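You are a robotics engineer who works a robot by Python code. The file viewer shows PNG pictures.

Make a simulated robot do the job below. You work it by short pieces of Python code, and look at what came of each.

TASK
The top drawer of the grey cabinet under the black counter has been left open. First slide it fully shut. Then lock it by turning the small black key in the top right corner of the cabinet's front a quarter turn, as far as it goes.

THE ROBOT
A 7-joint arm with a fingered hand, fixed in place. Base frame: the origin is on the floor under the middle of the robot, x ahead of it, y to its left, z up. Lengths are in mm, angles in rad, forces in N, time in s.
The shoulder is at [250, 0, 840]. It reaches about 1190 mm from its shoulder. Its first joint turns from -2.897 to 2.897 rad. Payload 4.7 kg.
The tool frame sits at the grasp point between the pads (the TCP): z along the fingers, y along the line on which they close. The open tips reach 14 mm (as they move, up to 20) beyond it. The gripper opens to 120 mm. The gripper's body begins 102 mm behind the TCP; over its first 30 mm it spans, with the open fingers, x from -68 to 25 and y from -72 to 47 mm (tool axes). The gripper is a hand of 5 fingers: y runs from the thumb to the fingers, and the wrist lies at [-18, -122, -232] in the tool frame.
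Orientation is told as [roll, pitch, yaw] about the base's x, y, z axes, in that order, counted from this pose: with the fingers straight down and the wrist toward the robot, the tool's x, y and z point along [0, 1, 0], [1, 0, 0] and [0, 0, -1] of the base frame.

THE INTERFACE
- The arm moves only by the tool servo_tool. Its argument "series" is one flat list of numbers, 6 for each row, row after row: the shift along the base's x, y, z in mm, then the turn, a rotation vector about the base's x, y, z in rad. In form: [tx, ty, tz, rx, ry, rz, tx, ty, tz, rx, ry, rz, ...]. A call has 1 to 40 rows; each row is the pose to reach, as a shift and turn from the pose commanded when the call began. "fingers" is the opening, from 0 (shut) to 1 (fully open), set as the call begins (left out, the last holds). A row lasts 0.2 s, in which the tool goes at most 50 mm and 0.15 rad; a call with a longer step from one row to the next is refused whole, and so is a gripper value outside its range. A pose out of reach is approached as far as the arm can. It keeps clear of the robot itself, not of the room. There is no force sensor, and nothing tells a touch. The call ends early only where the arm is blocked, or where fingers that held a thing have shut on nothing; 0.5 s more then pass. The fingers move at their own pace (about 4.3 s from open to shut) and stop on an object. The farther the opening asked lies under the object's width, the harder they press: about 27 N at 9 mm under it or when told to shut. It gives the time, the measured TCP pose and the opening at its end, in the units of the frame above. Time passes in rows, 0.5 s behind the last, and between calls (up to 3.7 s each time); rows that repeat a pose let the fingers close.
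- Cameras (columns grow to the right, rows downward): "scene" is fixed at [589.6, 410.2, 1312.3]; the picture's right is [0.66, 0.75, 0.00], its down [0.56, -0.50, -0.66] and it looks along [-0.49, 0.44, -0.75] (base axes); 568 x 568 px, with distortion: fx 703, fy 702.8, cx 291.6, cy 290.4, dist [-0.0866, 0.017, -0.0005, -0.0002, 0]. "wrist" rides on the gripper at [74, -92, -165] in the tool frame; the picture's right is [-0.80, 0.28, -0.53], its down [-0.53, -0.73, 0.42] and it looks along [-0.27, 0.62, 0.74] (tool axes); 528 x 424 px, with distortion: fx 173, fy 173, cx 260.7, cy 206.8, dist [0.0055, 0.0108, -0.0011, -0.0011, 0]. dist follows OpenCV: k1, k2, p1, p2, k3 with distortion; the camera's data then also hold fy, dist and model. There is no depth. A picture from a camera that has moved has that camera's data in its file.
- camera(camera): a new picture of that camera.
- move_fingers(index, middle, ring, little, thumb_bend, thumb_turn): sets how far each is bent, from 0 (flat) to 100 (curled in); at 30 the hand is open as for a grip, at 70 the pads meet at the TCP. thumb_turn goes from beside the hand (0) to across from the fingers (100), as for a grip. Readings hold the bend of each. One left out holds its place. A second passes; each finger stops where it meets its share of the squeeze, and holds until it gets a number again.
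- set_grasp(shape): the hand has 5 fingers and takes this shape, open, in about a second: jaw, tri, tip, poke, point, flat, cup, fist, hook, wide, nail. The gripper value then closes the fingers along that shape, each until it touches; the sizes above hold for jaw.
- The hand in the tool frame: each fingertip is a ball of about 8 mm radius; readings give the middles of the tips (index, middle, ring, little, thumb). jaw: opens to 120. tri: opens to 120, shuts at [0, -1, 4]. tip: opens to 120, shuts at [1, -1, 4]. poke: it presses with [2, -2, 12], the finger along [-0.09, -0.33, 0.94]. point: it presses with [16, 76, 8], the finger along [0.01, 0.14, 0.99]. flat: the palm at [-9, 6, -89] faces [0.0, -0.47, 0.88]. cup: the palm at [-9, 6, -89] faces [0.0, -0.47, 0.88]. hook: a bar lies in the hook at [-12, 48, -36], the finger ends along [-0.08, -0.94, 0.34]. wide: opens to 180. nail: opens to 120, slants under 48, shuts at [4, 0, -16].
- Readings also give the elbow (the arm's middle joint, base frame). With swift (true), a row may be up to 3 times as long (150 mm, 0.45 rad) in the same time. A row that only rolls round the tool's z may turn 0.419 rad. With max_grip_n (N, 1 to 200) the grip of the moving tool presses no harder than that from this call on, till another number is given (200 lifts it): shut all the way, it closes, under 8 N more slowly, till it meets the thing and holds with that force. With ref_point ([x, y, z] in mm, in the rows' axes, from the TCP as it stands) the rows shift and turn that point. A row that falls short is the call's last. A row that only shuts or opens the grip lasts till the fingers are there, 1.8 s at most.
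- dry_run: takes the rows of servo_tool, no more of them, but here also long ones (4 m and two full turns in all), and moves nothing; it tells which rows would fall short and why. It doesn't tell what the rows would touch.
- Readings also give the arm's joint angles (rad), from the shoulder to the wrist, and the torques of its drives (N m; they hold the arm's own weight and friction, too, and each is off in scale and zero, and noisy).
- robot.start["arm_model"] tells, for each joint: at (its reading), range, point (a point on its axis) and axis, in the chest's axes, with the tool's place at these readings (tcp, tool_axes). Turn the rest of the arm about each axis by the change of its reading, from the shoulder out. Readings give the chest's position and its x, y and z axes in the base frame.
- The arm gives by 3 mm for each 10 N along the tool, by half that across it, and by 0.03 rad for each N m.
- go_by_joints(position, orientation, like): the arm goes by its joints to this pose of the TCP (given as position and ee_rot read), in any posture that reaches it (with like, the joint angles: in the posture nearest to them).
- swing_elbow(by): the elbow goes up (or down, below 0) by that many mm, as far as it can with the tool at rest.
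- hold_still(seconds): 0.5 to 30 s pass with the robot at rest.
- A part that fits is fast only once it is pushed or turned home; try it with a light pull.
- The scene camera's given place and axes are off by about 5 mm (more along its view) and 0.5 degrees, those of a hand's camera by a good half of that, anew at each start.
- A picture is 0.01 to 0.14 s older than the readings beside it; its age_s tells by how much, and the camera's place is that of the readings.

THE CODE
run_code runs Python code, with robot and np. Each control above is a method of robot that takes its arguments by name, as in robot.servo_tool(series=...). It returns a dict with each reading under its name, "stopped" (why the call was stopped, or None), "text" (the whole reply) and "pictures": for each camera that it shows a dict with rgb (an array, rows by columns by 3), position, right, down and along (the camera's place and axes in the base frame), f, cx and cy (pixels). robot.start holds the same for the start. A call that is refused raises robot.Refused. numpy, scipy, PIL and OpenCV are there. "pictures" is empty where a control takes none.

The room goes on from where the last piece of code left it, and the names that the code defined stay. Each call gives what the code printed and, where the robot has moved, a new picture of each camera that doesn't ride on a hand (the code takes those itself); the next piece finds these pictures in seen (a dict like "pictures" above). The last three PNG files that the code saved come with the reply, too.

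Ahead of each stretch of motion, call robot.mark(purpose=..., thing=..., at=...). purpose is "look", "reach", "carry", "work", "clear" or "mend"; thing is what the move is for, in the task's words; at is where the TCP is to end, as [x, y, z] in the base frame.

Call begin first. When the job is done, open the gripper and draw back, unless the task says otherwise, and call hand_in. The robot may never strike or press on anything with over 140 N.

Request:
begin()

```text
The code runs in /workdir/runs/start0.
t: 0.0
position: [300.0, 450.1, 885.4]
ee_rot: [0.0, 0.0, 0.0]
width: 119.3
shape: jaw
bend: [30.0, 30.0, 30.0, 30.0, 30.0, 97.0]
fingertips: [[6.6, 67.8, 4.2], [-13.2, 66.9, 5.3], [-33.4, 68.8, -0.4], [-51.4, 67.4, -22.4], [-0.4, -68.3, 3.1]]
joint angles: [-1.738, -0.127, 0.291, 1.974, -0.684, 1.22, 2.053]
joint torques: [0.65, -14.74, -18.35, -13.22, -0.82, 0.51, 0.05]
elbow: [243.1, 51.0, 1314.1]
chest position: [251.2, -0.5, 840.9]
chest axes: [[1.0, -0.0002, -0.0001], [0.0002, 1.0, -0.0001], [0.0001, 0.0001, 1.0]]
at 0 s; pictures: scene
```

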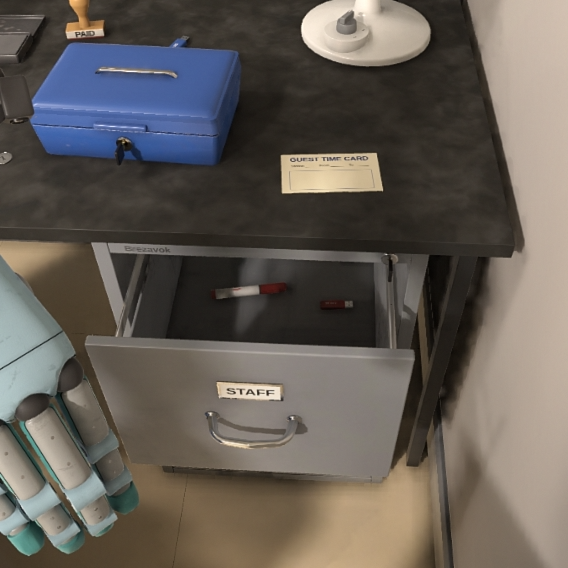

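```python
from PIL import Image
import cv2
print({k:v for k,v in robot.start.items() if k not in('pictures','text')})
s=robot.camera(camera='scene'); w=robot.camera(camera='wrist')
S=s['pictures']['scene']; W=w['pictures']['wrist']
for P in (S,W): print({k:v for k,v in P.items() if k!='rgb'})
Image.fromarray(S['rgb']).resize((1136,1136),Image.LANCZOS).save('s0.png')
Image.fromarray(W['rgb']).resize((1056,848),Image.LANCZOS).save('w0.png')
Image.fromarray(S['rgb']).crop((350,225,450,325)).resize((900,900),Image.BICUBIC).save('k0.png')
```

```text
{'stopped': None, 't': 0.0, 'position': [300.0, 450.1, 885.4], 'ee_rot': [0.0, 0.0, 0.0], 'width': 119.3, 'shape': 'jaw', 'bend': [30.0, 30.0, 30.0, 30.0, 30.0, 97.0], 'fingertips': [[6.6, 67.8, 4.2], [-13.2, 66.9, 5.3], [-33.4, 68.8, -0.4], [-51.4, 67.4, -22.4], [-0.4, -68.3, 3.1]], 'joint angles': [-1.738, -0.127, 0.291, 1.974, -0.684, 1.22, 2.053], 'joint torques': [0.65, -14.74, -18.35, -13.22, -0.82, 0.51, 0.05], 'elbow': [243.1, 51.0, 1314.1], 'chest position': [251.2, -0.5, 840.9], 'chest axes': [[1.0, -0.0002, -0.0001], [0.0002, 1.0, -0.0001], [0.0001, 0.0001, 1.0]], 'arm_model': {'at': [-1.73817, -0.12723, 0.29112, 1.97344, -0.68399, 1.21946, 2.05286], 'range': [[-2.86234, 2.86234], [-1.46608, 2.05949], [-0.45379, 1.65806], [0.03491, 2.56563], [-2.86234, 2.86234], [-2.00713, 2.00713], [-3.00197, 3.00197]], 'point': [[0.0, -0.1, -159.9], [-0.1, -0.1, 0.1], [5.1, -30.6, 241.9], [-8.6, 50.0, 475.5], [-31.8, 187.6, 437.1], [-73.1, 432.2, 279.3], [-31.0, 432.2, 223.4]], 'axis': [[0.0001, 0.0001, -1.0], [-0.986, -0.1665, -0.0001], [-0.986, -0.1665, -0.0001], [-0.986, -0.1665, -0.0001], [-0.1405, 0.832, -0.5367], [-0.7077, -0.4635, -0.5333], [0.6018, 0.0, -0.7986]], 'slides': [False, False, False, False, False, False, False],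 'tcp': [49.4, 450.1, 47.0], 'tool_axes': [[0.0002, 1.0, 0.0001], [1.0, -0.0002, 0.0], [0.0, 0.0001, -1.0]]}}
{'position': array([ 589.6,  410.2, 1312.3]), 'right': array([0.6615, 0.7499, 0.    ]), 'down': array([ 0.5642, -0.4977, -0.6588]), 'along': array([-0.4941,  0.4358, -0.7523]), 'f': 703.0, 'cx': 291.6, 'cy': 290.4, 'fy': 702.8, 'dist': array([-0.0866,  0.017 , -0.0005, -0.0002,  0.    ]), 'model': 'radial', 'age_s': 0.013}
{'position': array([ 206.4,  523.3, 1050.9]), 'right': array([ 0.2778, -0.8034,  0.5266]), 'down': array([-0.7329, -0.5318, -0.4245]), 'along': array([ 0.6211, -0.268 , -0.7365]), 'f': 173.0, 'cx': 260.7, 'cy': 206.8, 'fy': 173.0, 'dist': array([ 0.0055,  0.0108, -0.0011, -0.0011,  0.    ]), 'model': 'radial', 'age_s': 0.018}
at 0 s; pictures: s0.png, w0.png, k0.png
```

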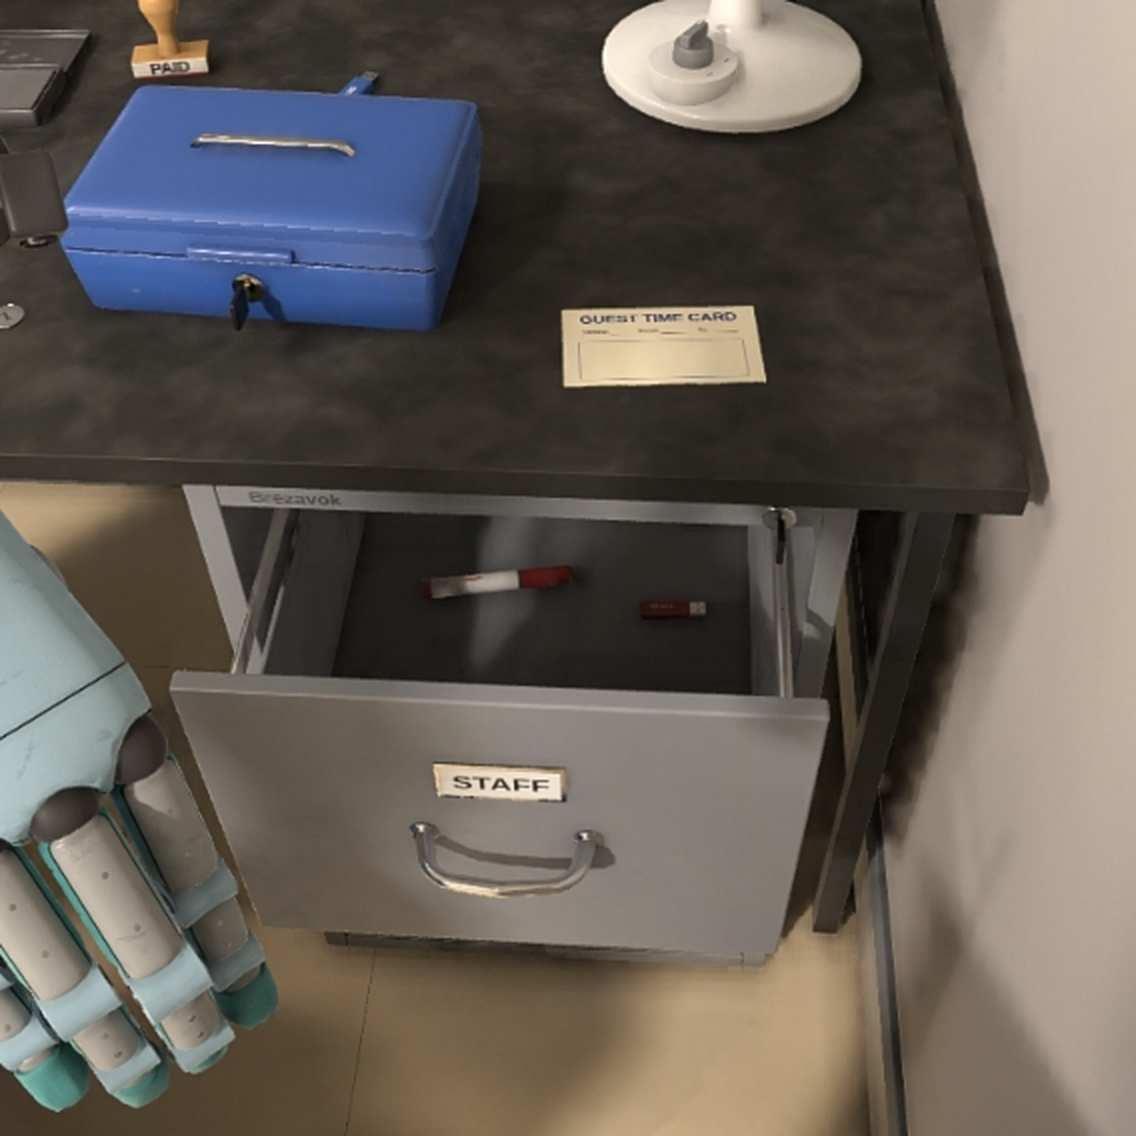

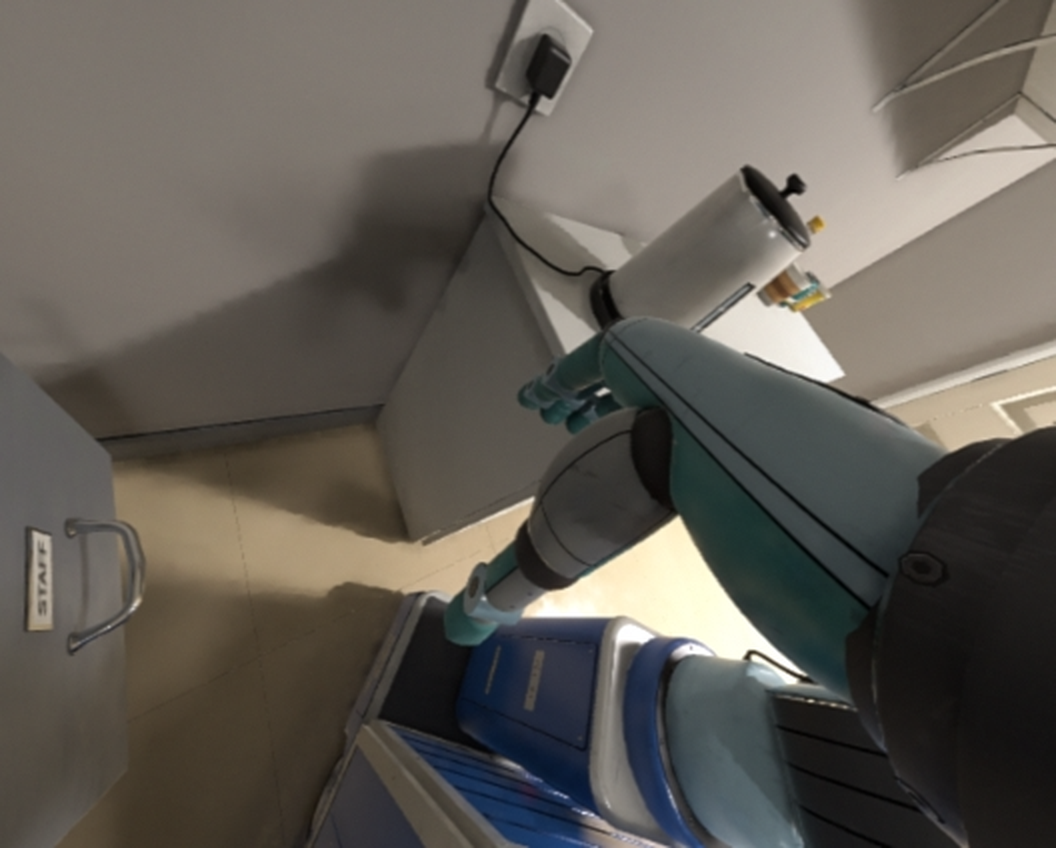

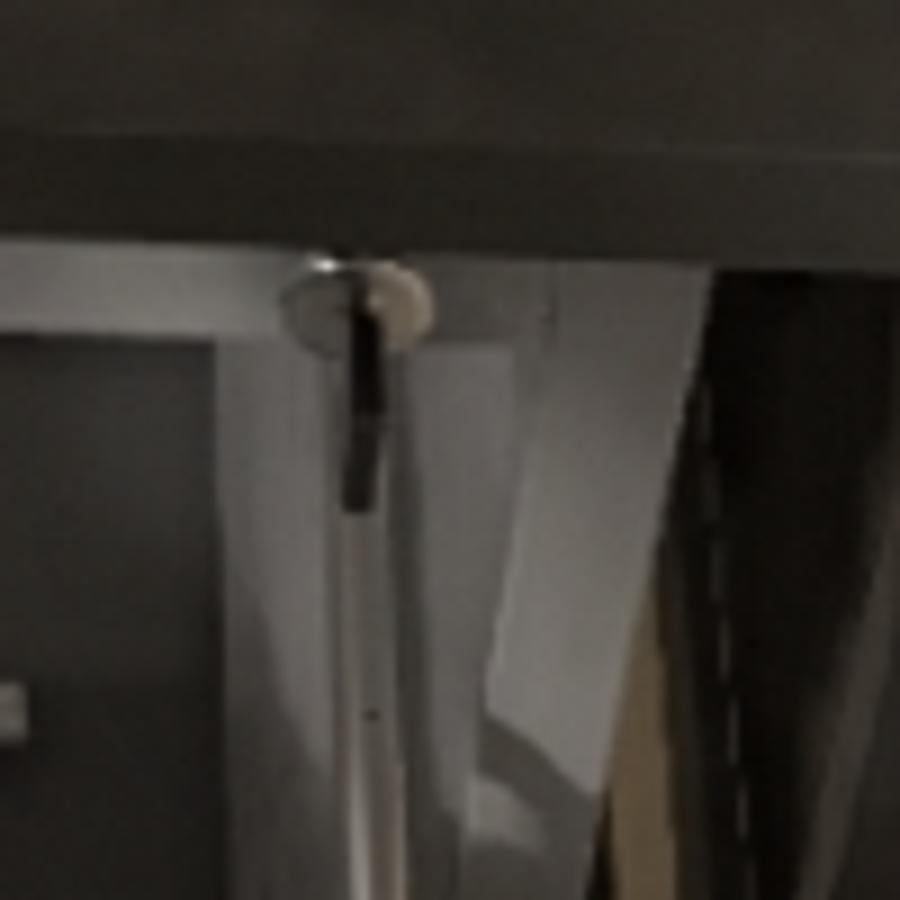

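```python
from PIL import ImageDraw
def crop(P,box,name,k=8,gain=1.0,grid=10,gamma=1.0):
    a=np.clip((P['rgb']/255.0)**gamma*gain*255,0,255).astype(np.uint8)
    im=Image.fromarray(a).crop(box).resize(((box[2]-box[0])*k,(box[3]-box[1])*k),Image.BICUBIC)
    d=ImageDraw.Draw(im)
    for x in range((box[0]//grid+1)*grid,box[2],grid):
        X=(x-box[0]+0.5)*k; d.line([(X,0),(X,8)],fill=(255,255,0)); d.text((X+2,8),str(x),fill=(255,255,0))
    for y in range((box[1]//grid+1)*grid,box[3],grid):
        Y=(y-box[1]+0.5)*k; d.line([(0,Y),(8,Y)],fill=(255,255,0)); d.text((10,Y-5),str(y),fill=(255,255,0))
    im.save(name); return im
def Kd(P): return np.array([[P['f'],0,P['cx']],[0,P.get('fy',P['f']),P['cy']],[0,0,1.]]),np.array(P['dist'],float)
def ray(P,u,v):
    K,D=Kd(P); x,y=cv2.undistortPoints(np.array([[[u,v]]],float),K,D)[0,0]
    d=x*np.array(P['right'])+y*np.array(P['down'])+np.array(P['along']); return np.array(P['position'],float),d/np.linalg.norm(d)
def proj(P,X):
    K,D=Kd(P); X=np.atleast_2d(X)-np.array(P['position']); R=np.array([P['right'],P['down'],P['along']])
    return cv2.projectPoints((X@R.T).astype(float),np.zeros(3),np.zeros(3),K,D)[0][:,0]
def tri(*rs):
    A=np.zeros((3,3));b=np.zeros(3)
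    for o,d in rs:
        M=np.eye(3)-np.outer(d,d);A+=M;b+=M@o
    X=np.linalg.solve(A,b); return X,[round(float(np.linalg.norm(np.cross(X-o,d))),1) for o,d in rs]
def onplane(r,p0,n):
    o,d=r; return o+d*((np.array(p0)-o)@n)/(d@n)
crop(S,(190,365,320,465),'a.png',8)
crop(W,(0,240,100,340),'b.png',9,gain=1.6)
crop(W,(0,150,140,424),'c.png',4,gain=1.6,grid=20)
```

```text
at 0 s; pictures: a.png, b.png, c.png
```

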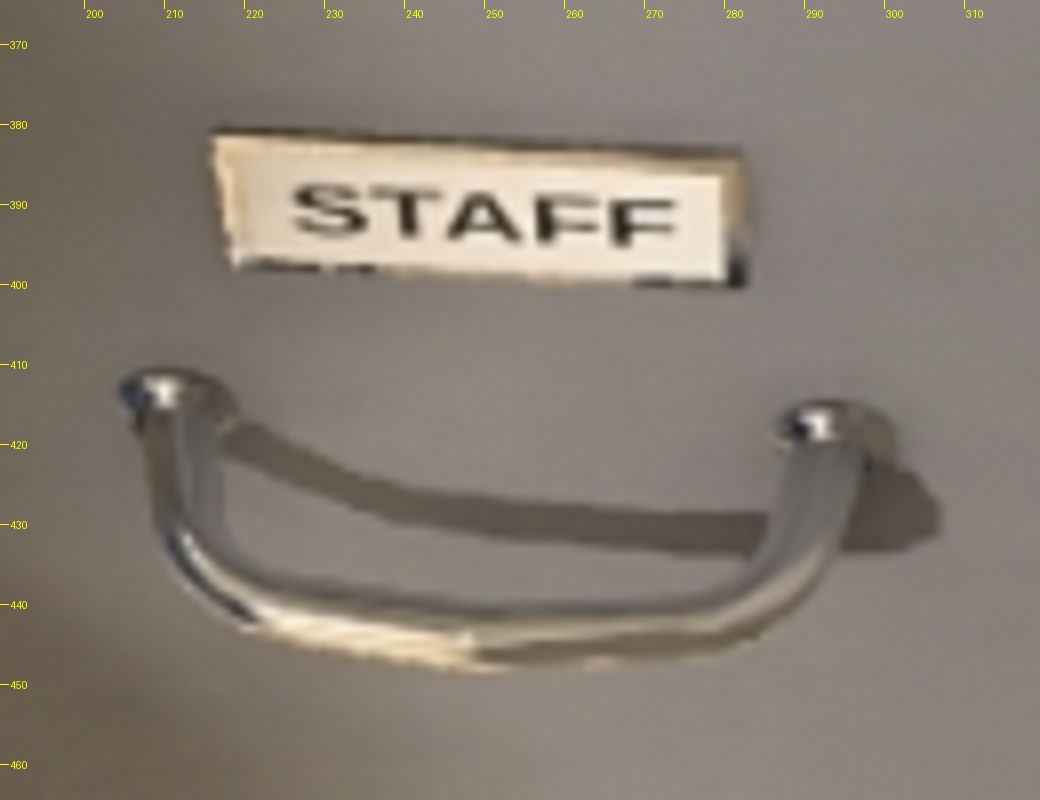

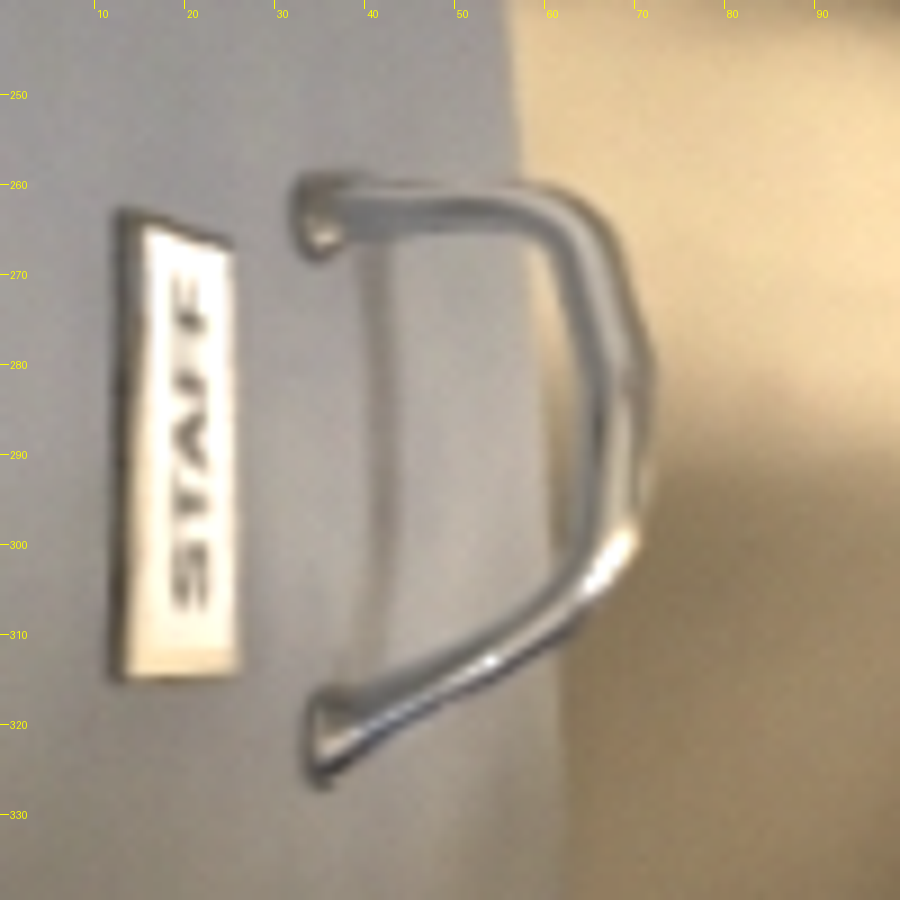

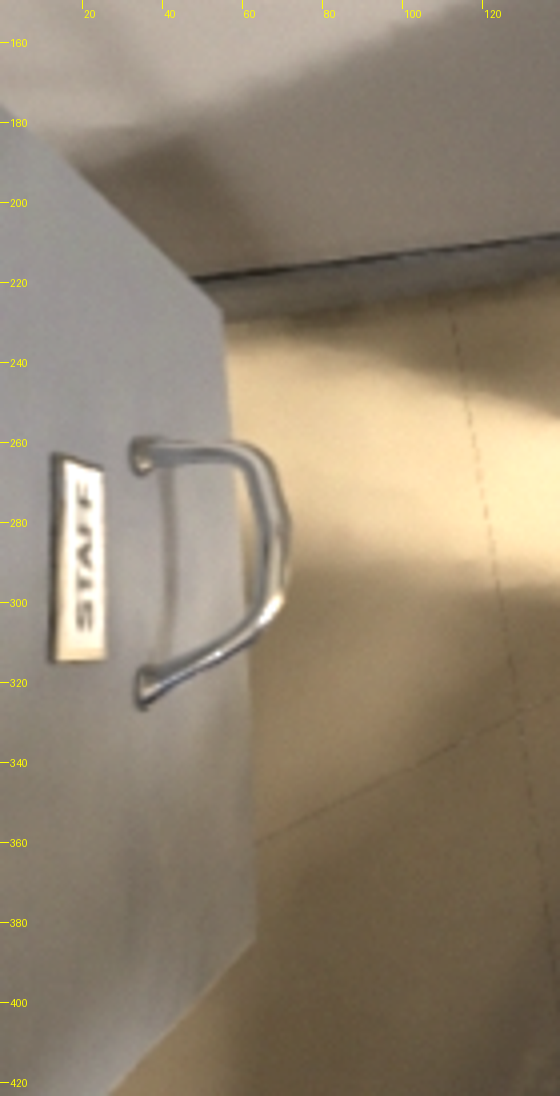

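```python
np.set_printoptions(precision=3,suppress=True)
pts={'labTL':((216,381),(12.5,315)),'labTR':((282.5,384),(13,262.7)),'labBL':((218.5,398),(26,314.3)),'labBR':((282.5,400.5),(25.5,266.7)),
'hL':((211.5,415),(35,321.3)),'hR':((294,419),(34.5,263.5)),'BR':((388,476.5),(55,227.5)),'BL':((130,462),(63.5,384))}
X={}
for k,(a,b) in pts.items():
    X[k],e=tri(ray(S,*a),ray(W,*b)); print(k,X[k],e)
# direction of horizontal edges
def hdir(P,a,b,z=700):
    A=onplane(ray(P,*a),[0,0,z],np.array([0,0,1.]));B=onplane(ray(P,*b),[0,0,z],np.array([0,0,1.]));d=B-A;return np.degrees(np.arctan2(d[1],d[0]))
print(hdir(S,(87,336),(413,350)),hdir(S,(0,227),(513,245)),hdir(S,(130,462),(388,476.5)))
crop(S,(70,225,200,365),'a.png',7,gain=1.5)
crop(S,(350,225,520,365),'b.png',6,gain=1.8)
crop(S,(340,420,470,520),'c.png',7,gain=1.5)
```

```text
labTL [154.132 665.855 571.689] [1.3, 1.3]
labTR [211.887 726.042 569.052] [2.1, 2.1]
labBL [154.063 665.253 532.039] [1.9, 1.9]
labBR [212.177 724.77  531.616] [2.6, 2.6]
hL [143.264 657.783 485.375] [1.0, 1.0]
hR [221.656 736.925 484.243] [2.2, 2.2]
BR [319.618 841.878 316.646] [4.1, 4.1]
BL [ 44.087 557.907 331.665] [1.3, 1.3]
45.578610586431644 45.67225915239256 45.1820364562905
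at 0 s; pictures: a.png, b.png, c.png
```

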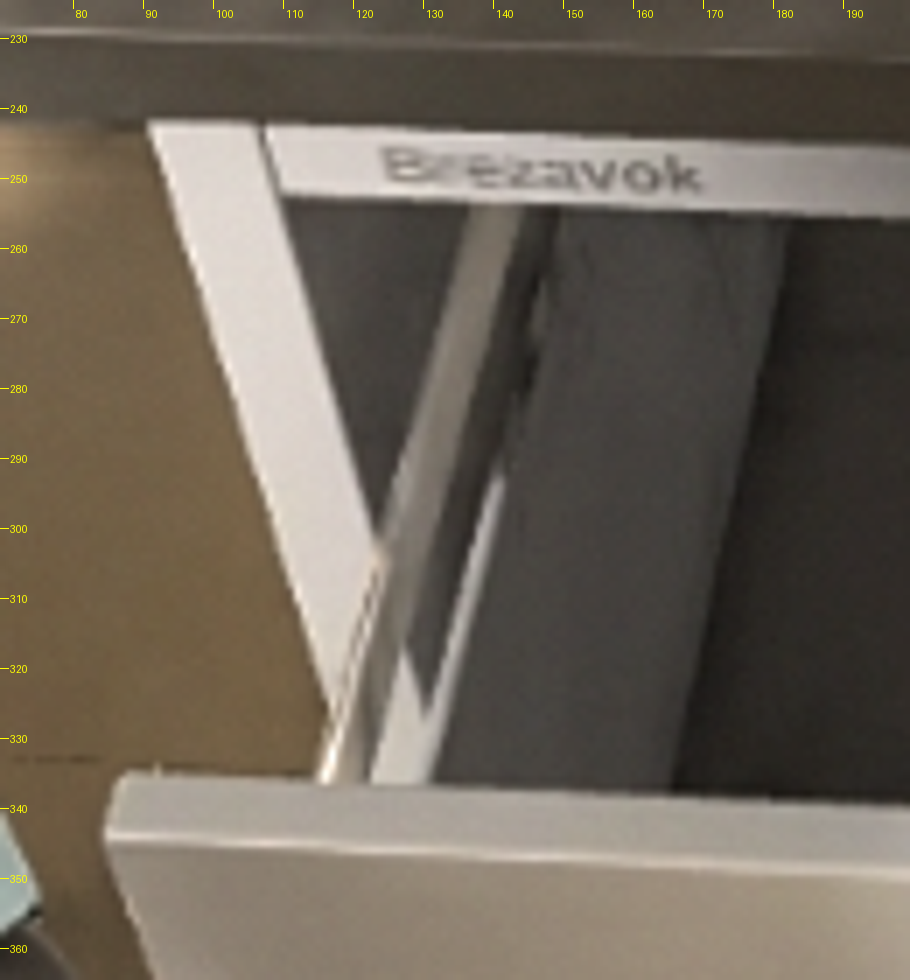

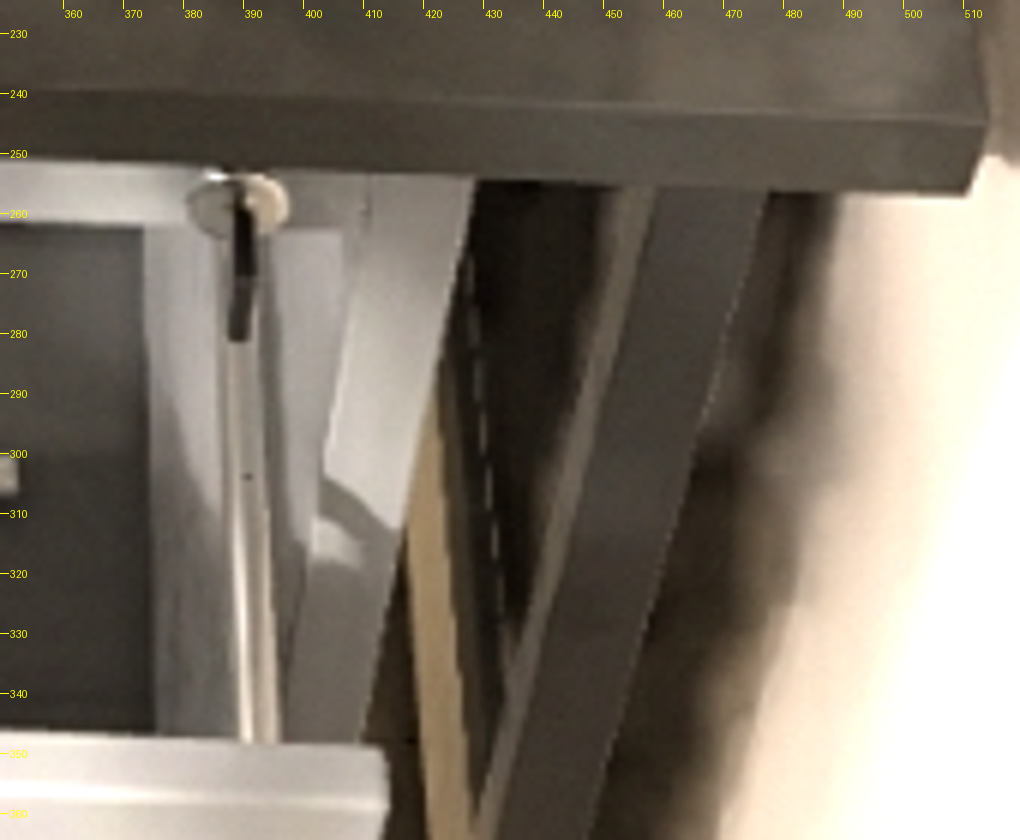

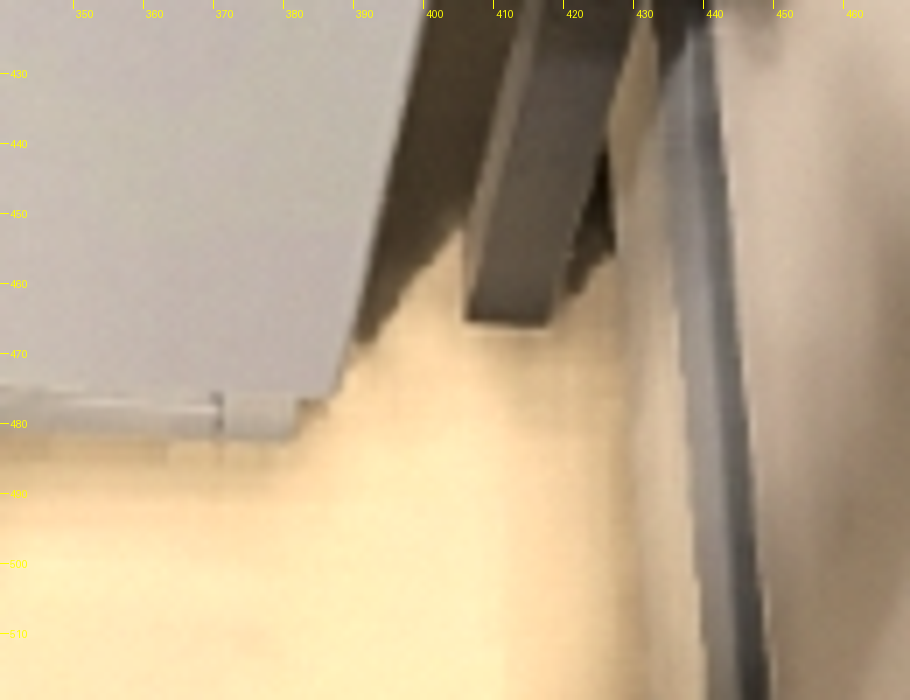

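```python
th=np.radians(45.5)
r_=np.array([np.cos(th),np.sin(th),0]); n_=np.array([-np.sin(th),np.cos(th),0]); z_=np.array([0,0,1.])
C=np.array([r_,n_,z_])
toC=lambda X: C@np.array(X,float); toB=lambda c: C.T@np.array(c,float)
for k in X: print(k,toC(X[k]))
for nm,p in {'cabBR':(381,482.3),'cabBL':(163.5,471.5),'legBL':(406,465.3),'legBR':(418,466),'wallfloor':(434.5,470),'wallfloor2':(441,520)}.items():
    print(nm,toC(onplane(ray(S,*p),[0,0,0],z_)))
nd=np.mean([toC(X[k])[1] for k in ('hL','hR')])+1
for nm,p in {'TL':(84.5,344),'TR':(414.3,358.5),'BR':(386.5,476.5),'BL':(130,462)}.items():
    print(nm,toC(onplane(ray(S,*p),n_*nd,n_)))
print('cam',toC(S['position']),'shoulder',toC([250,0,840]),'tcp',toC([300,450,885]))
for nc in (520,540,560,580):
  print(nc)
  for nm,p in {'Lout':(90.5,242),'Lin':(109.5,252.3),'Rout':(428.5,254),'Rin':(410,263),'lock':(389,258.5)}.items():
    print('  ',nm,toC(onplane(ray(S,*p),n_*nc,n_)))
```

```text
labTL [582.954 356.769 571.689]
labTR [666.363 357.761 569.052]
labBL [582.476 356.396 532.039]
labBR [665.659 356.662 531.616]
hL [569.579 358.863 485.375]
hR [680.973 358.421 484.243]
BR [824.492 362.112 316.646]
BL [428.829 359.597 331.665]
cabBR [851.585 510.574   0.   ]
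cabBL [409.577 510.117   0.   ]
legBL [903.88  550.886   0.   ]
legBR [928.482 550.42    0.   ]
wallfloor [961.812 542.88    0.   ]
wallfloor2 [966.883 435.707   0.   ]
TL [428.449 359.642 635.034]
TR [824.699 359.642 635.449]
BR [823.752 359.642 328.129]
BL [430.313 359.642 332.723]
cam [ 705.831 -133.019 1312.3  ] shoulder [ 175.227 -178.313  840.   ] tcp [531.235 101.434 885.   ]
520
   Lout [399.277 520.    647.837]
   Lin [421.796 520.    629.148]
   Rout [851.275 520.    649.448]
   Rin [829.205 520.    630.916]
   lock [800.382 520.    637.946]
540
   Lout [389.888 540.    627.486]
   Lin [413.097 540.    608.225]
   Rout [855.729 540.    629.147]
   Rin [832.983 540.    610.047]
   lock [803.278 540.    617.292]
560
   Lout [380.5   560.    607.136]
   Lin [404.398 560.    587.302]
   Rout [860.184 560.    608.846]
   Rin [836.762 560.    589.178]
   lock [806.174 560.    596.639]
580
   Lout [371.111 580.    586.785]
   Lin [395.699 580.    566.379]
   Rout [864.638 580.    588.545]
   Rin [840.54  580.    568.309]
   lock [809.069 580.    575.985]
at 0 s; pictures: none, as the robot has not moved
```

```python
from scipy.spatial.transform import Rotation as Ro, Slerp
from scipy.optimize import least_squares
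AM=robot.start['arm_model']; q0=np.array(AM['at']); PT=np.array(AM['point']); AX=np.array(AM['axis']); RG=np.array(AM['range'])
CH=np.array(robot.start['chest position'])
R0=np.array([[0,1,0],[1,0,0],[0,0,-1.]]).T
def fk(q):
    R=np.eye(3);t=np.zeros(3);ps=[]
    for i in range(7):
        ps.append(R@PT[i]+t+CH)
        Ri=Ro.from_rotvec(AX[i]/np.linalg.norm(AX[i])*(q[i]-q0[i])).as_matrix()
        t=t+R@(PT[i]-Ri@PT[i]);R=R@Ri
    return R@np.array(AM['tcp'])+t+CH,R@np.array(AM['tool_axes']).T,np.array(ps)
def ik(p,R,qi):
    qi=np.array(qi,float)
    def f(q):
        a,b,_=fk(q);return np.r_[a-p,300*Ro.from_matrix(b@R.T).as_rotvec(),1.0*(q-qi)]
    s=least_squares(f,np.clip(qi,RG[:,0]+1e-3,RG[:,1]-1e-3),bounds=(RG[:,0],RG[:,1]));return s.x,np.linalg.norm(s.fun[:6])
def Rof(e): return Ro.from_euler('xyz',e).as_matrix()@R0
def eof(R): return Ro.from_matrix(R@R0.T).as_euler('xyz')
RA=np.array([z_,r_,n_]).T
print(np.linalg.det(RA),eof(RA))
p0=np.array(robot.start['position']); pP=toB([635,320,600])
sl=Slerp([0,1],Ro.from_matrix([R0,RA]));q=q0.copy()
for t in np.linspace(0,1,11):
    q,e=ik(p0+(pP-p0)*t,sl(t).as_matrix(),q);print(round(t,1),q,round(e,1),toC(fk(q)[2][5]))
for qi in (q,np.r_[q[:4],q[4]+np.pi,-q[5],q[6]-np.pi]):
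    qq,e=ik(pP,RA,qi);print('pre',qq,e)
    qq,e=ik(toB([635,500,600]),RA,qq);print('push',qq,e)
    qk,e=ik(toB([799,485,650]),RA,qq);print('key',qk,e)
    for sg in (1,-1):
        qq=qk
        for a in (25,50,75,100):
            qq,e=ik(toB([799,485,650]),Ro.from_rotvec(n_*np.radians(a*sg)).as_matrix()@RA,qq);print('   ',a*sg,qq,round(e,1))
def rows_to(pa,Ra,poses):
    out=[]
    for p,R in poses: out+=list(p-pa)+list(Ro.from_matrix(R@Ra.T).as_rotvec())
    return [float(v) for v in out]
print(robot.dry_run(series=rows_to(p0,R0,[(p0+(pP-p0)*t,sl(t).as_matrix()) for t in np.linspace(0,1,15)[1:]]))['text'])
```

```text
1.0 [1.571 0.    0.794]
0.0 [-1.739 -0.125  0.294  1.974 -0.685  1.216  2.057] 0.0 [ 432.68   176.328 1117.702]
0.1 [-1.727 -0.163  0.345  2.027 -0.738  0.994  2.149] 0.0 [ 425.182  156.916 1090.511]
0.2 [-1.706 -0.2    0.421  2.068 -0.846  0.764  2.285] 0.0 [ 420.414  136.812 1056.12 ]
0.3 [-1.678 -0.261  0.572  2.06  -1.058  0.548  2.511] 0.0 [ 418.823  117.257 1014.704]
0.4 [-1.644 -0.435  0.922  1.916 -1.368  0.386  2.816] 0.0 [420.76   99.476 966.642]
0.5 [-1.605 -0.767  1.461  1.629 -1.578  0.27   3.002] 0.0 [426.473  84.631 912.508]
0.6 [-1.568 -0.846  1.658  1.464 -1.594  0.159  3.002] 35.2 [447.584  86.373 891.472]
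0.7 [-1.538 -0.737  1.658  1.362 -1.596  0.055  3.002] 86.8 [478.09   98.75  884.696]
0.8 [-1.498 -0.365  1.658  1.407 -0.104 -0.826  1.516] 0.0 [467.1    67.915 721.963]
0.9 [-1.476 -0.108  1.658  1.251 -0.198 -1.082  1.593] 0.0 [488.131  74.359 652.53 ]
1.0 [-1.465  0.15   1.658  1.038 -0.265 -1.285  1.647] 0.0 [512.501  87.699 582.094]
pre [-1.465  0.15   1.658  1.038 -0.265 -1.285  1.647] 1.1696489024034058e-07
push [-1.719  0.445  1.431  0.792  0.    -1.097  1.571] 0.0030072483455729423
key [-1.506  0.584  1.223  0.671 -0.268 -0.924  1.735] 0.0033330584468139893
    25 [-1.502  0.511  1.127  0.824 -0.419 -0.668  2.195] 0.0
    50 [-1.478  0.569  0.851  1.039 -0.845 -0.525  2.892] 0.0
    75 [-1.494  1.036 -0.172  1.775 -0.736 -0.609  3.002] 68.4
    100 [-1.561  1.008 -0.173  1.855 -0.484 -0.559  3.002] 176.9
    -25 [-1.488  0.729  1.219  0.52  -0.291 -1.18   1.4  ] 0.0
    -50 [-1.453  0.906  1.153  0.357 -0.413 -1.387  1.115] 0.0
    -75 [-1.411  1.087  1.034  0.199 -0.596 -1.536  0.853] 0.0
    -100 [-1.372  1.255  0.88   0.059 -0.814 -1.633  0.606] 0.0
pre [-1.459  0.151  1.658  1.035  2.862  1.284 -1.49 ] 2.3465500460753463
push [-1.631  0.387  1.658  0.485  2.862  0.96  -1.414] 44.836922741091804
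key [-1.506  0.536  1.452  0.384  2.849  0.823 -1.369] 0.001702045146744266
    25 [-1.502  0.444  1.345  0.584  2.671  0.588 -0.882] 0.0
    50 [-1.478  0.504  1.014  0.889  2.226  0.493 -0.168] 0.0
    75 [-1.439  0.655  0.665  1.079  1.668  0.579  0.65 ] 0.0
    100 [-1.398  0.798  0.475  1.062  1.333  0.829  1.275] 0.0
    -25 [-1.488  0.709  1.42   0.237  2.836  1.082 -1.708] 0.0
    -50 [-1.453  0.913  1.312  0.094  2.72   1.299 -1.987] 0.0
    -75 [-1.412  1.105  1.118  0.035  2.543  1.484 -2.254] 0.0
    -100 [-1.372  1.26   0.89   0.035  2.328  1.627 -2.529] 0.0
would fall short: row 8, 9, 10, 11, 12, 13, 14 (row 8: joint 3, 7 at its end (1 is at the shoulder); short by 13.0 mm and 0.052 rad; another posture of the arm reaches the last pose)
fingertips at the last pose, as now bent (base frame): [[261.0, 729.0, 608.0], [260.0, 729.0, 588.0], [265.0, 726.0, 568.0], [279.0, 710.0, 550.0], [166.0, 630.0, 601.0]]
at 0 s; pictures: scene
```

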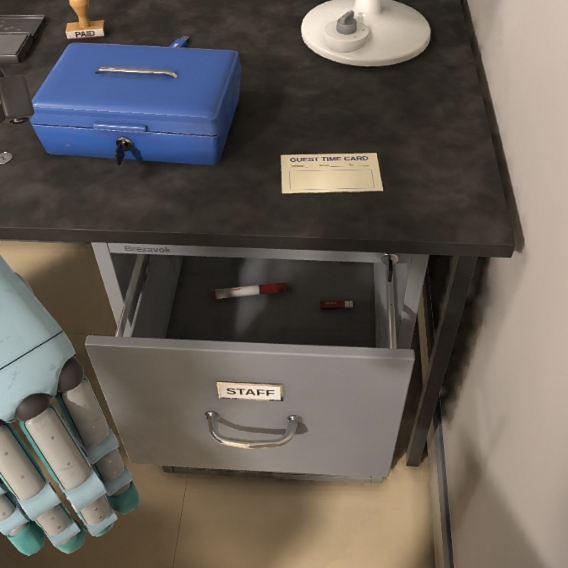

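```python
def RT(roll=0,pitch=0,yaw=0):
    # pitch>0: fingers point downward ; roll>0 clockwise about the key axis ; yaw>0 fingers to the left
    return Ro.from_rotvec(z_*np.radians(yaw)).as_matrix()@Ro.from_rotvec(n_*np.radians(roll)).as_matrix()@Ro.from_rotvec(-r_*np.radians(pitch)).as_matrix()@RA
print(toC(RT(0,10)[:,2]))
qb=np.array([-1.5,0.3,1.2,1.1,2.3,0.8,-0.5])
for roll,pitch in((0,10),(20,10),(30,0),(30,10),(45,0),(45,10),(60,0),(60,10)):
    print(roll,pitch)
    qq=qb
    for c in ([660,320,595],[660,500,595]):
        qq,e=ik(toB(c),RT(roll,pitch),qq);print('   ',qq,round(e,1))
for pitch in (0,10,20):
    qq=qb
    print('key',pitch)
    for roll in (100,50,0,-50,-100):
        qq,e=ik(toB([799,485,650]),RT(roll,pitch),qq);print('   ',roll,qq,round(e,1),toC(fk(qq)[2][5]))
```

```text
[ 0.     0.985 -0.174]
0 10
    [-1.431  0.163  1.499  1.171  2.834  1.137 -1.584] 0.0
    [-1.622  0.327  1.658  0.487  2.862  0.762 -1.489] 33.2
20 10
    [-1.412  0.1    1.446  1.233  2.689  0.894 -1.218] 0.0
    [-1.654  0.235  1.658  0.542  2.862  0.531 -1.186] 6.2
30 0
    [-1.421  0.145  1.435  1.239  2.714  0.967 -1.001] 0.0
    [-1.656  0.267  1.658  0.536  2.862  0.593 -0.947] 9.9
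30 10
    [-1.396  0.091  1.406  1.253  2.559  0.794 -0.99 ] 0.0
    [-1.649  0.356  1.247  0.977  2.821  0.591 -1.037] 0.0
45 0
    [-1.401  0.13   1.362  1.293  2.543  0.823 -0.678] 0.0
    [-1.654  0.384  1.206  1.02   2.792  0.619 -0.704] 0.0
45 10
    [-1.368  0.136  1.286  1.307  2.302  0.705 -0.599] 0.0
    [-1.619  0.383  1.143  1.034  2.485  0.501 -0.552] 0.0
60 0
    [-1.375  0.175  1.232  1.361  2.302  0.742 -0.302] 0.0
    [-1.626  0.411  1.09   1.093  2.48   0.539 -0.242] 0.0
60 10
    [-1.338  0.236  1.109  1.381  2.015  0.697 -0.189] 0.0
    [-1.585  0.472  0.951  1.141  2.109  0.517 -0.038] 0.0
key 0
    100 [-1.398  0.762  0.561  0.994  1.317  0.834  1.299] 0.0 [802.613 252.691 773.737]
    50 [-1.477  0.382  1.505  0.311  1.825  0.398  0.274] 0.0 [706.539 252.715 732.349]
    0 [-1.506  0.549  1.658  0.041  2.809  0.705 -1.314] 0.0 [676.489 252.713 632.109]
    -50 [-1.453  0.921  1.341  0.035  2.717  1.279 -1.977] 0.0 [733.944 252.715 544.651]
    -100 [-1.372  1.26   0.89   0.035  2.328  1.627 -2.529] 0.0 [837.879 252.709 532.456]
key 10
    100 [-1.37   0.853  0.536  0.858  1.206  1.01   1.298] 0.0 [842.606 253.109 766.689]
    50 [-1.45   0.441  1.257  0.528  1.552  0.469  0.391] 0.0 [737.643 253.133 758.445]
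    0 [-1.507  0.439  1.658  0.128  2.744  0.548 -1.361] 0.0 [676.499 253.131 672.718]
    -50 [-1.481  0.775  1.489  0.035  2.812  1.149 -2.128] 0.0 [702.839 253.137 570.756]
    -100 [-1.402  1.15   1.058  0.035  2.463  1.583 -2.687] 0.0 [797.887 253.131 525.408]
key 20
    100 [-1.351  0.978  0.468  0.715  1.116  1.192  1.293] 0.0 [881.917 260.571 759.76 ]
    50 [-1.433  0.536  1.014  0.675  1.284  0.544  0.511] 0.0 [768.222 260.595 784.1  ]
    0 [-1.515  0.363  1.658  0.157  2.657  0.366 -1.378] 0.0 [676.519 260.592 712.642]
    -50 [-1.496  0.653  1.592  0.035  2.862  1.016 -2.253] 14.8 [685.762 251.334 599.772]
    -100 [-1.441  1.073  1.18   0.035  2.618  1.552 -2.843] 0.0 [758.576 260.598 518.479]
at 0 s; pictures: none, as the robot has not moved
```

```python
Rp=RT(45,8)
cpre=np.array([700,305,598.])
qp,e=ik(toB(cpre),Rp,qb);print(qp,e)
def path1(N=16):
    out=[]
    for t in np.linspace(0,1,N+1)[1:]:
        p,R,_=fk(q0+(qp-q0)*t); out.append((p,R))
    return out
P1=path1(12)
for p,R in P1: print(toC(p),toC(R[:,2]),toC(p+R@[74,-92,-165]),toC(p+R@[0,70,5]))
plan=P1+[(toB([700,n,598]),Rp) for n in (400,505,450)]
plan+=[(toB([750,440,625]),RT(22,8)),(toB([799,440,650]),RT(0,8)),(toB([799,488,650]),RT(0,8))]
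for sg in (1,-1):
    pl=plan+[(toB([799,488,650]),RT(sg*a,8)) for a in (20,40,60,80,100,110)]
    print(robot.dry_run(series=rows_to(p0,R0,pl))['text'])
```

```text
[-1.307  0.189  1.255  1.261  2.243  0.725 -0.553] 0.000976851529332584
[493.855 122.47  838.987] [-0.265  0.045 -0.963] [ 523.178  231.776 1007.384] [541.134  74.802 818.554]
[459.843 152.619 803.162] [-0.484  0.125 -0.866] [525.401 246.686 970.55 ] [502.044 109.276 767.589]
[434.419 189.107 778.525] [-0.644  0.225 -0.731] [530.266 261.543 942.022] [469.347 152.697 729.745]
[421.182 228.976 762.257] [-0.742  0.335 -0.581] [540.409 274.162 920.08 ] [448.345 202.071 703.407]
[422.047 268.792 751.1  ] [-0.784  0.446 -0.432] [556.767 282.155 902.219] [442.81  253.247 685.891]
[437.294 305.042 741.773] [-0.777  0.553 -0.301] [578.61  283.531 885.758] [454.541 301.399 673.844]
[465.759 334.449 731.294] [-0.731  0.654 -0.193] [603.958 277.152 868.345] [483.195 341.605 663.694]
[505.119 354.215 717.2  ] [-0.652  0.749 -0.115] [630.222 262.927 848.275] [526.386 369.438 652.077]
[552.177 362.166 697.651] [-0.545  0.836 -0.066] [654.86  241.722 824.594] [580.035 381.468 636.2  ]
[603.132 356.869 671.485] [-0.414  0.909 -0.047] [675.882 215.04  797.012] [638.888 375.634 614.088]
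[653.828 337.716 638.213] [-0.262  0.963 -0.059] [692.084 184.593 765.707] [697.128 351.437 584.716]
[700.    305.001 598.   ] [-0.098  0.99  -0.098] [703.001 151.905 731.108] [749.006 309.952 548.01 ]
every row is in reach
fingertips at the last pose, as now bent (base frame): [[196.0, 903.0, 585.0], [184.0, 888.0, 592.0], [177.0, 870.0, 598.0], [185.0, 844.0, 605.0], [226.0, 931.0, 716.0]]
every row is in reach
fingertips at the last pose, as now bent (base frame): [[187.0, 895.0, 713.0], [202.0, 907.0, 720.0], [220.0, 914.0, 728.0], [247.0, 907.0, 731.0], [226.0, 931.0, 587.0]]
at 0 s; pictures: scene
```

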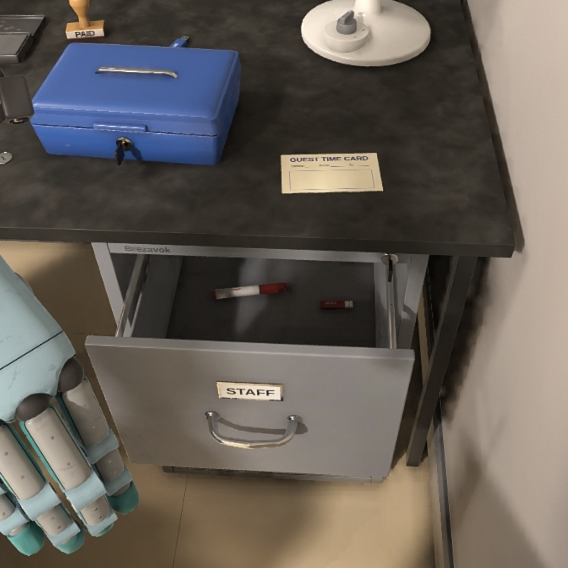

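```python
pP=toB(cpre); slp=Slerp([0,1],Ro.from_matrix([R0,Rp]))
def ease(t,a=0.2):
    v=1/(1-a)
    return v*t*t/(2*a) if t<a else (1-v*(1-t)**2/(2*a) if t>1-a else v*(t-a/2))
def path2(N,wb):
    out=[]
    for t in np.linspace(0,1,N+1)[1:]:
        t=min(1,ease(t)); Rj=fk(q0+(qp-q0)*t)[1]; Rs=slp(t).as_matrix()
        R=Ro.from_rotvec(wb*Ro.from_matrix(Rj@Rs.T).as_rotvec()).as_matrix()@Rs
        out.append((p0+(pP-p0)*t,R))
    out[-1]=(pP,Rp)
    return out
for wb in (0,0.5,0.8):
    P2=path2(20,wb);q=q0;print('wb',wb)
    for i,(p,R) in enumerate(P2):
        q,e=ik(p,R,q)
        if i%2: print(q,round(e,1),toC(fk(q)[2][5]))
    print(max(np.linalg.norm(Ro.from_matrix(P2[i+1][1]@P2[i][1].T).as_rotvec()) for i in range(19)))
    pl=P2+plan[12:]+[(toB([799,488,650]),RT(a,8)) for a in (20,40,60,80,100,110)]
    print(robot.dry_run(series=rows_to(p0,R0,pl))['text'][:200])
```

```text
wb 0
[-1.723 -0.125  0.302  1.978 -0.673  1.158  2.063] 0.0 [ 438.283  171.67  1112.123]
[-1.671 -0.122  0.332  1.99  -0.639  0.979  2.076] 0.0 [ 455.305  156.931 1092.301]
[-1.601 -0.106  0.379  2.003 -0.589  0.726  2.079] 0.0 [ 478.461  136.385 1058.51 ]
[-1.53  -0.069  0.43   2.011 -0.52   0.461  2.051] 0.0 [ 502.078  116.249 1016.257]
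[-1.464  0.023  0.436  2.033 -0.327  0.183  1.889] 0.0 [526.063  98.072 965.755]
[-1.406 -0.324  1.186  1.541  0.6    0.192  0.994] 0.0 [550.318  83.342 907.508]
[-1.359 -0.473  1.658  1.149  1.15   0.295  0.499] 0.0 [574.757  73.39  842.255]
[-1.326 -0.265  1.658  1.059  1.814  0.431 -0.124] 0.0 [599.248  69.443 771.008]
[-1.31  -0.088  1.658  0.952  2.027  0.582 -0.302] 0.0 [617.581  71.024 714.344]
[-1.307 -0.026  1.658  0.908  2.071  0.633 -0.333] 0.0 [623.677  72.486 694.952]
0.09219654484980246
every row is in reach
fingertips at the last pose, as now bent (base frame): [[196.0, 903.0, 585.0], [184.0, 888.0, 592.0], [177.0, 870.0, 598.0], [185.0, 844.0, 605.0], [226.0, 931.0, 716.0]]
wb 0.5
[-1.707 -0.103  0.292  1.957 -0.634  1.18   1.998] 0.0 [ 449.907  175.085 1115.708]
[-1.609 -0.042  0.292  1.912 -0.467  1.069  1.81 ] 0.0 [ 500.725  165.137 1104.743]
[-1.483  0.031  0.308  1.871 -0.198  0.917  1.53 ] 0.0 [ 562.337  139.066 1076.207]
[-1.372  0.094  0.356  1.846  0.141  0.767  1.196] 0.0 [ 610.343  104.128 1029.838]
[-1.287  0.133  0.468  1.805  0.578  0.652  0.78 ] 0.0 [639.732  69.954 967.402]
[-1.238  0.13   0.68   1.704  1.076  0.615  0.323] 0.0 [650.272  46.342 895.13 ]
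[-1.229  0.113  0.929  1.557  1.532  0.642 -0.063] 0.0 [646.575  39.184 821.381]
[-1.255  0.128  1.131  1.402  1.917  0.689 -0.347] 0.0 [635.566  49.002 753.301]
[-1.292  0.167  1.237  1.291  2.164  0.717 -0.505] 0.0 [626.446  65.588 708.527]
[-1.307  0.184  1.264  1.254  2.24   0.723 -0.549] 0.0 [623.678  72.488 694.955]
0.12781411864773717
every row is in reach
fingertips at the last pose, as now bent (base frame): [[196.0, 903.0, 585.0], [184.0, 888.0, 592.0], [177.0, 870.0, 598.0], [185.0, 844.0, 605.0], [226.0, 931.0, 716.0]]
wb 0.8
[-1.697 -0.09   0.286  1.944 -0.612  1.194  1.96 ] 0.0 [ 456.952  177.191 1117.548]
[-1.576  0.01   0.274  1.861 -0.385  1.14   1.674] 0.0 [ 528.631  171.117 1107.881]
[-1.432  0.13   0.282  1.776 -0.068  1.082  1.318] 0.0 [ 613.514  145.306 1073.622]
[-1.314  0.226  0.323  1.723  0.263  1.021  0.983] 0.0 [ 675.392  106.754 1017.848]
[-1.228  0.295  0.401  1.694  0.619  0.949  0.647] 0.0 [707.434  67.058 947.411]
[-1.181  0.332  0.524  1.667  1.012  0.883  0.295] 0.0 [710.006  38.011 871.796]
[-1.177  0.34   0.686  1.62   1.439  0.84  -0.06 ] 0.0 [689.973  27.873 800.481]
[-1.221  0.333  0.858  1.55   1.879  0.816 -0.382] 0.0 [657.659  39.777 740.408]
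[-1.282  0.334  0.966  1.486  2.207  0.795 -0.59 ] 0.0 [631.798  62.546 704.892]
[-1.307  0.337  0.995  1.464  2.315  0.784 -0.653] 0.0 [623.679  72.489 694.957]
0.16173992535700843
every row is in reach
fingertips at the last pose, as now bent (base frame): [[196.0, 903.0, 585.0], [184.0, 888.0, 592.0], [177.0, 870.0, 598.0], [185.0, 844.0, 605.0], [226.0, 931.0, 716.0]]
at 0 s; pictures: scene
```

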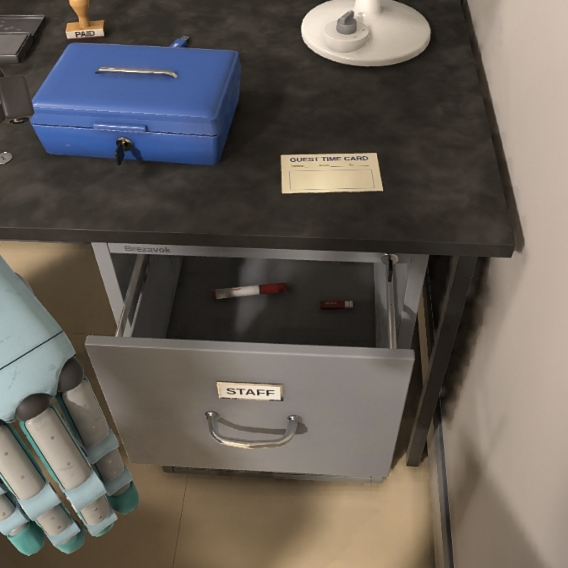

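```python
robot.mark(purpose='reach',thing='top drawer of the grey cabinet',at=[float(v) for v in pP])
g=robot.set_grasp(shape='tri');print(g['text'])
cur=[p0.copy(),R0.copy()]
def show(o):
    R=Rof(o['ee_rot']);p=np.array(o['position'])
    print('t',o['t'],'stopped',o['stopped'],'C',toC(p),'cmd',toC(cur[0]),'rot err(C,deg)',np.degrees(toC(Ro.from_matrix(R@cur[1].T).as_rotvec())))
    print(' width',o['width'],'bend',o['bend'],'\n tips',o['fingertips'],'\n q',o['joint angles'],'\n tq',o['joint torques'])
    print(' tipsC',[toC(p+R@np.array(t)).round(1).tolist() for t in o['fingertips']])
def go(poses,**kw):
    o=robot.servo_tool(series=rows_to(cur[0],cur[1],poses),**kw)
    cur[0],cur[1]=poses[-1][0].copy(),poses[-1][1].copy()
    show(o)
    if o['stopped']: print(o['text'])
    return o
o=go(path2(19,0.5),fingers=0.25)
W1=robot.camera(camera='wrist')['pictures']['wrist']
crop(W1,(0,0,528,424),'w1.png',2,gain=1.2,grid=50)
```

```text
t: 0.9
position: [299.8, 450.2, 885.5]
ee_rot: [0.0, 0.0, 0.0]
width: 118.5
shape: tri
bend: [31.0, 30.0, 93.0, 92.0, 31.0, 97.0]
fingertips: [[9.7, 67.9, 4.2], [-10.7, 67.2, 4.9], [-29.9, -9.7, -62.6], [-44.0, -10.6, -66.6], [0.4, -68.6, 2.2]]
joint angles: [-1.738, -0.127, 0.291, 1.974, -0.684, 1.22, 2.053]
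joint torques: [0.95, -14.95, -18.28, -13.45, -0.86, 0.43, 0.01]
elbow: [243.1, 51.0, 1314.1]
chest position: [251.2, -0.5, 840.9]
chest axes: [[1.0, 0.0001, -0.0001], [-0.0001, 1.0, -0.0001], [0.0001, 0.0001, 1.0]]
t 5.2 stopped None C [699.266 305.814 599.7  ] cmd [700. 305. 598.] rot err(C,deg) [-0.25   0.092  0.243]
 width 30.6 bend [60.0, 60.0, 95.0, 96.0, 60.0, 100.0] 
 tips [[10.1, 23.3, 5.1], [-9.9, 22.9, 3.2], [-29.7, -9.5, -66.3], [-43.9, -9.6, -74.1], [-0.2, -24.4, 2.8]] 
 q [-1.304, 0.227, 1.175, 1.33, 2.257, 0.738, -0.581] 
 tq [0.14, -28.1, -24.24, -9.52, 0.82, 1.55, -0.09]
 tipsC [[722.3, 312.3, 589.7], [708.2, 307.5, 576.2], [678.6, 235.9, 592.5], [669.3, 226.1, 583.4], [681.6, 308.6, 616.6]]
at 5 s; pictures: scene, w1.png
```

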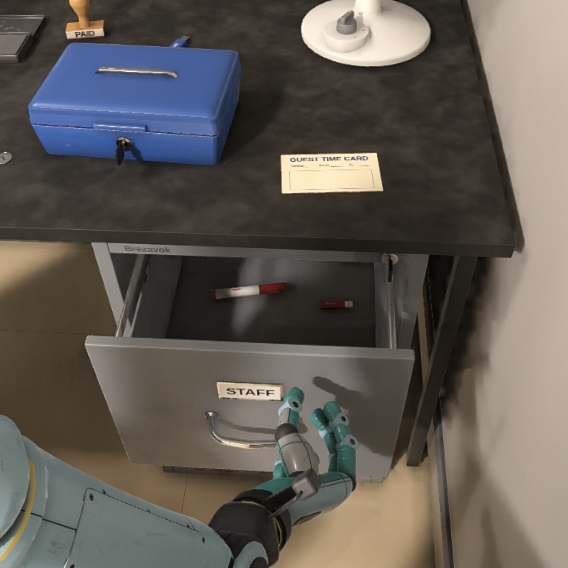

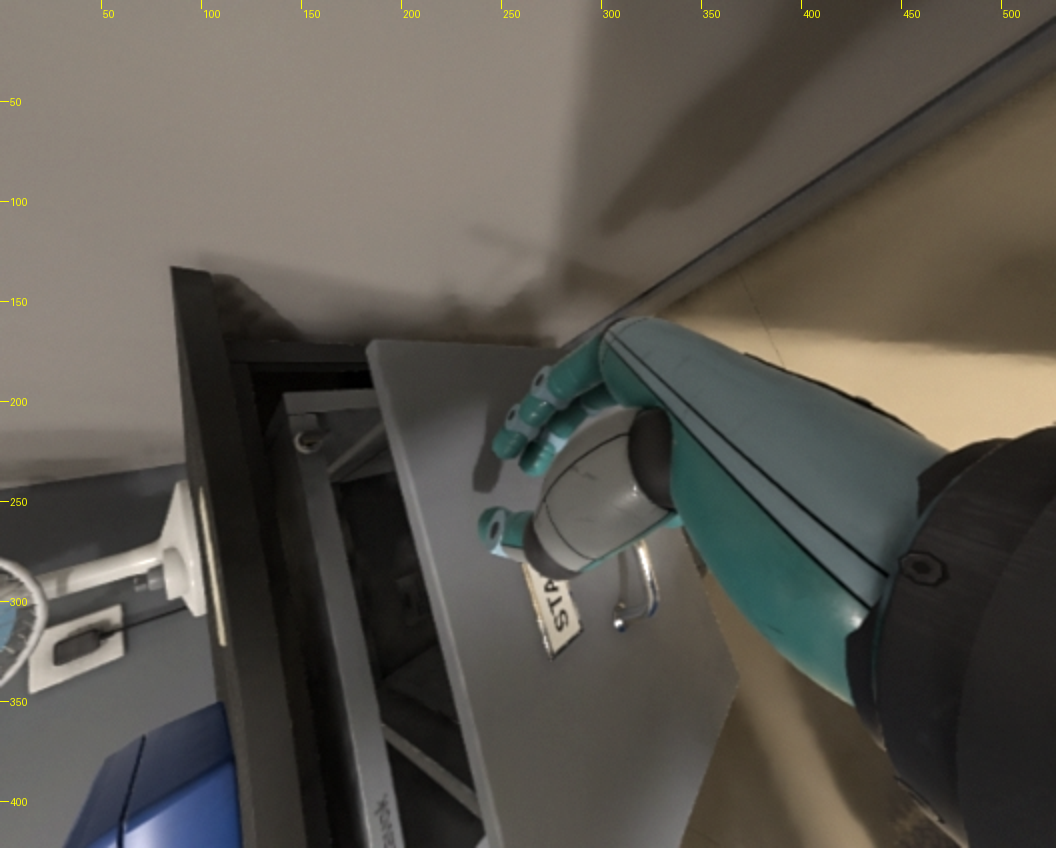

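```python
S1=seen['scene'];o1=o
crop(W1,(125,160,215,250),'a.png',10,gain=2.2)
crop(W1,(70,115,150,195),'b.png',10,gain=2.2)
crop(W1,(160,270,380,424),'c.png',5,gain=1.8)
```

```text
at 5 s; pictures: a.png, b.png, c.png
```

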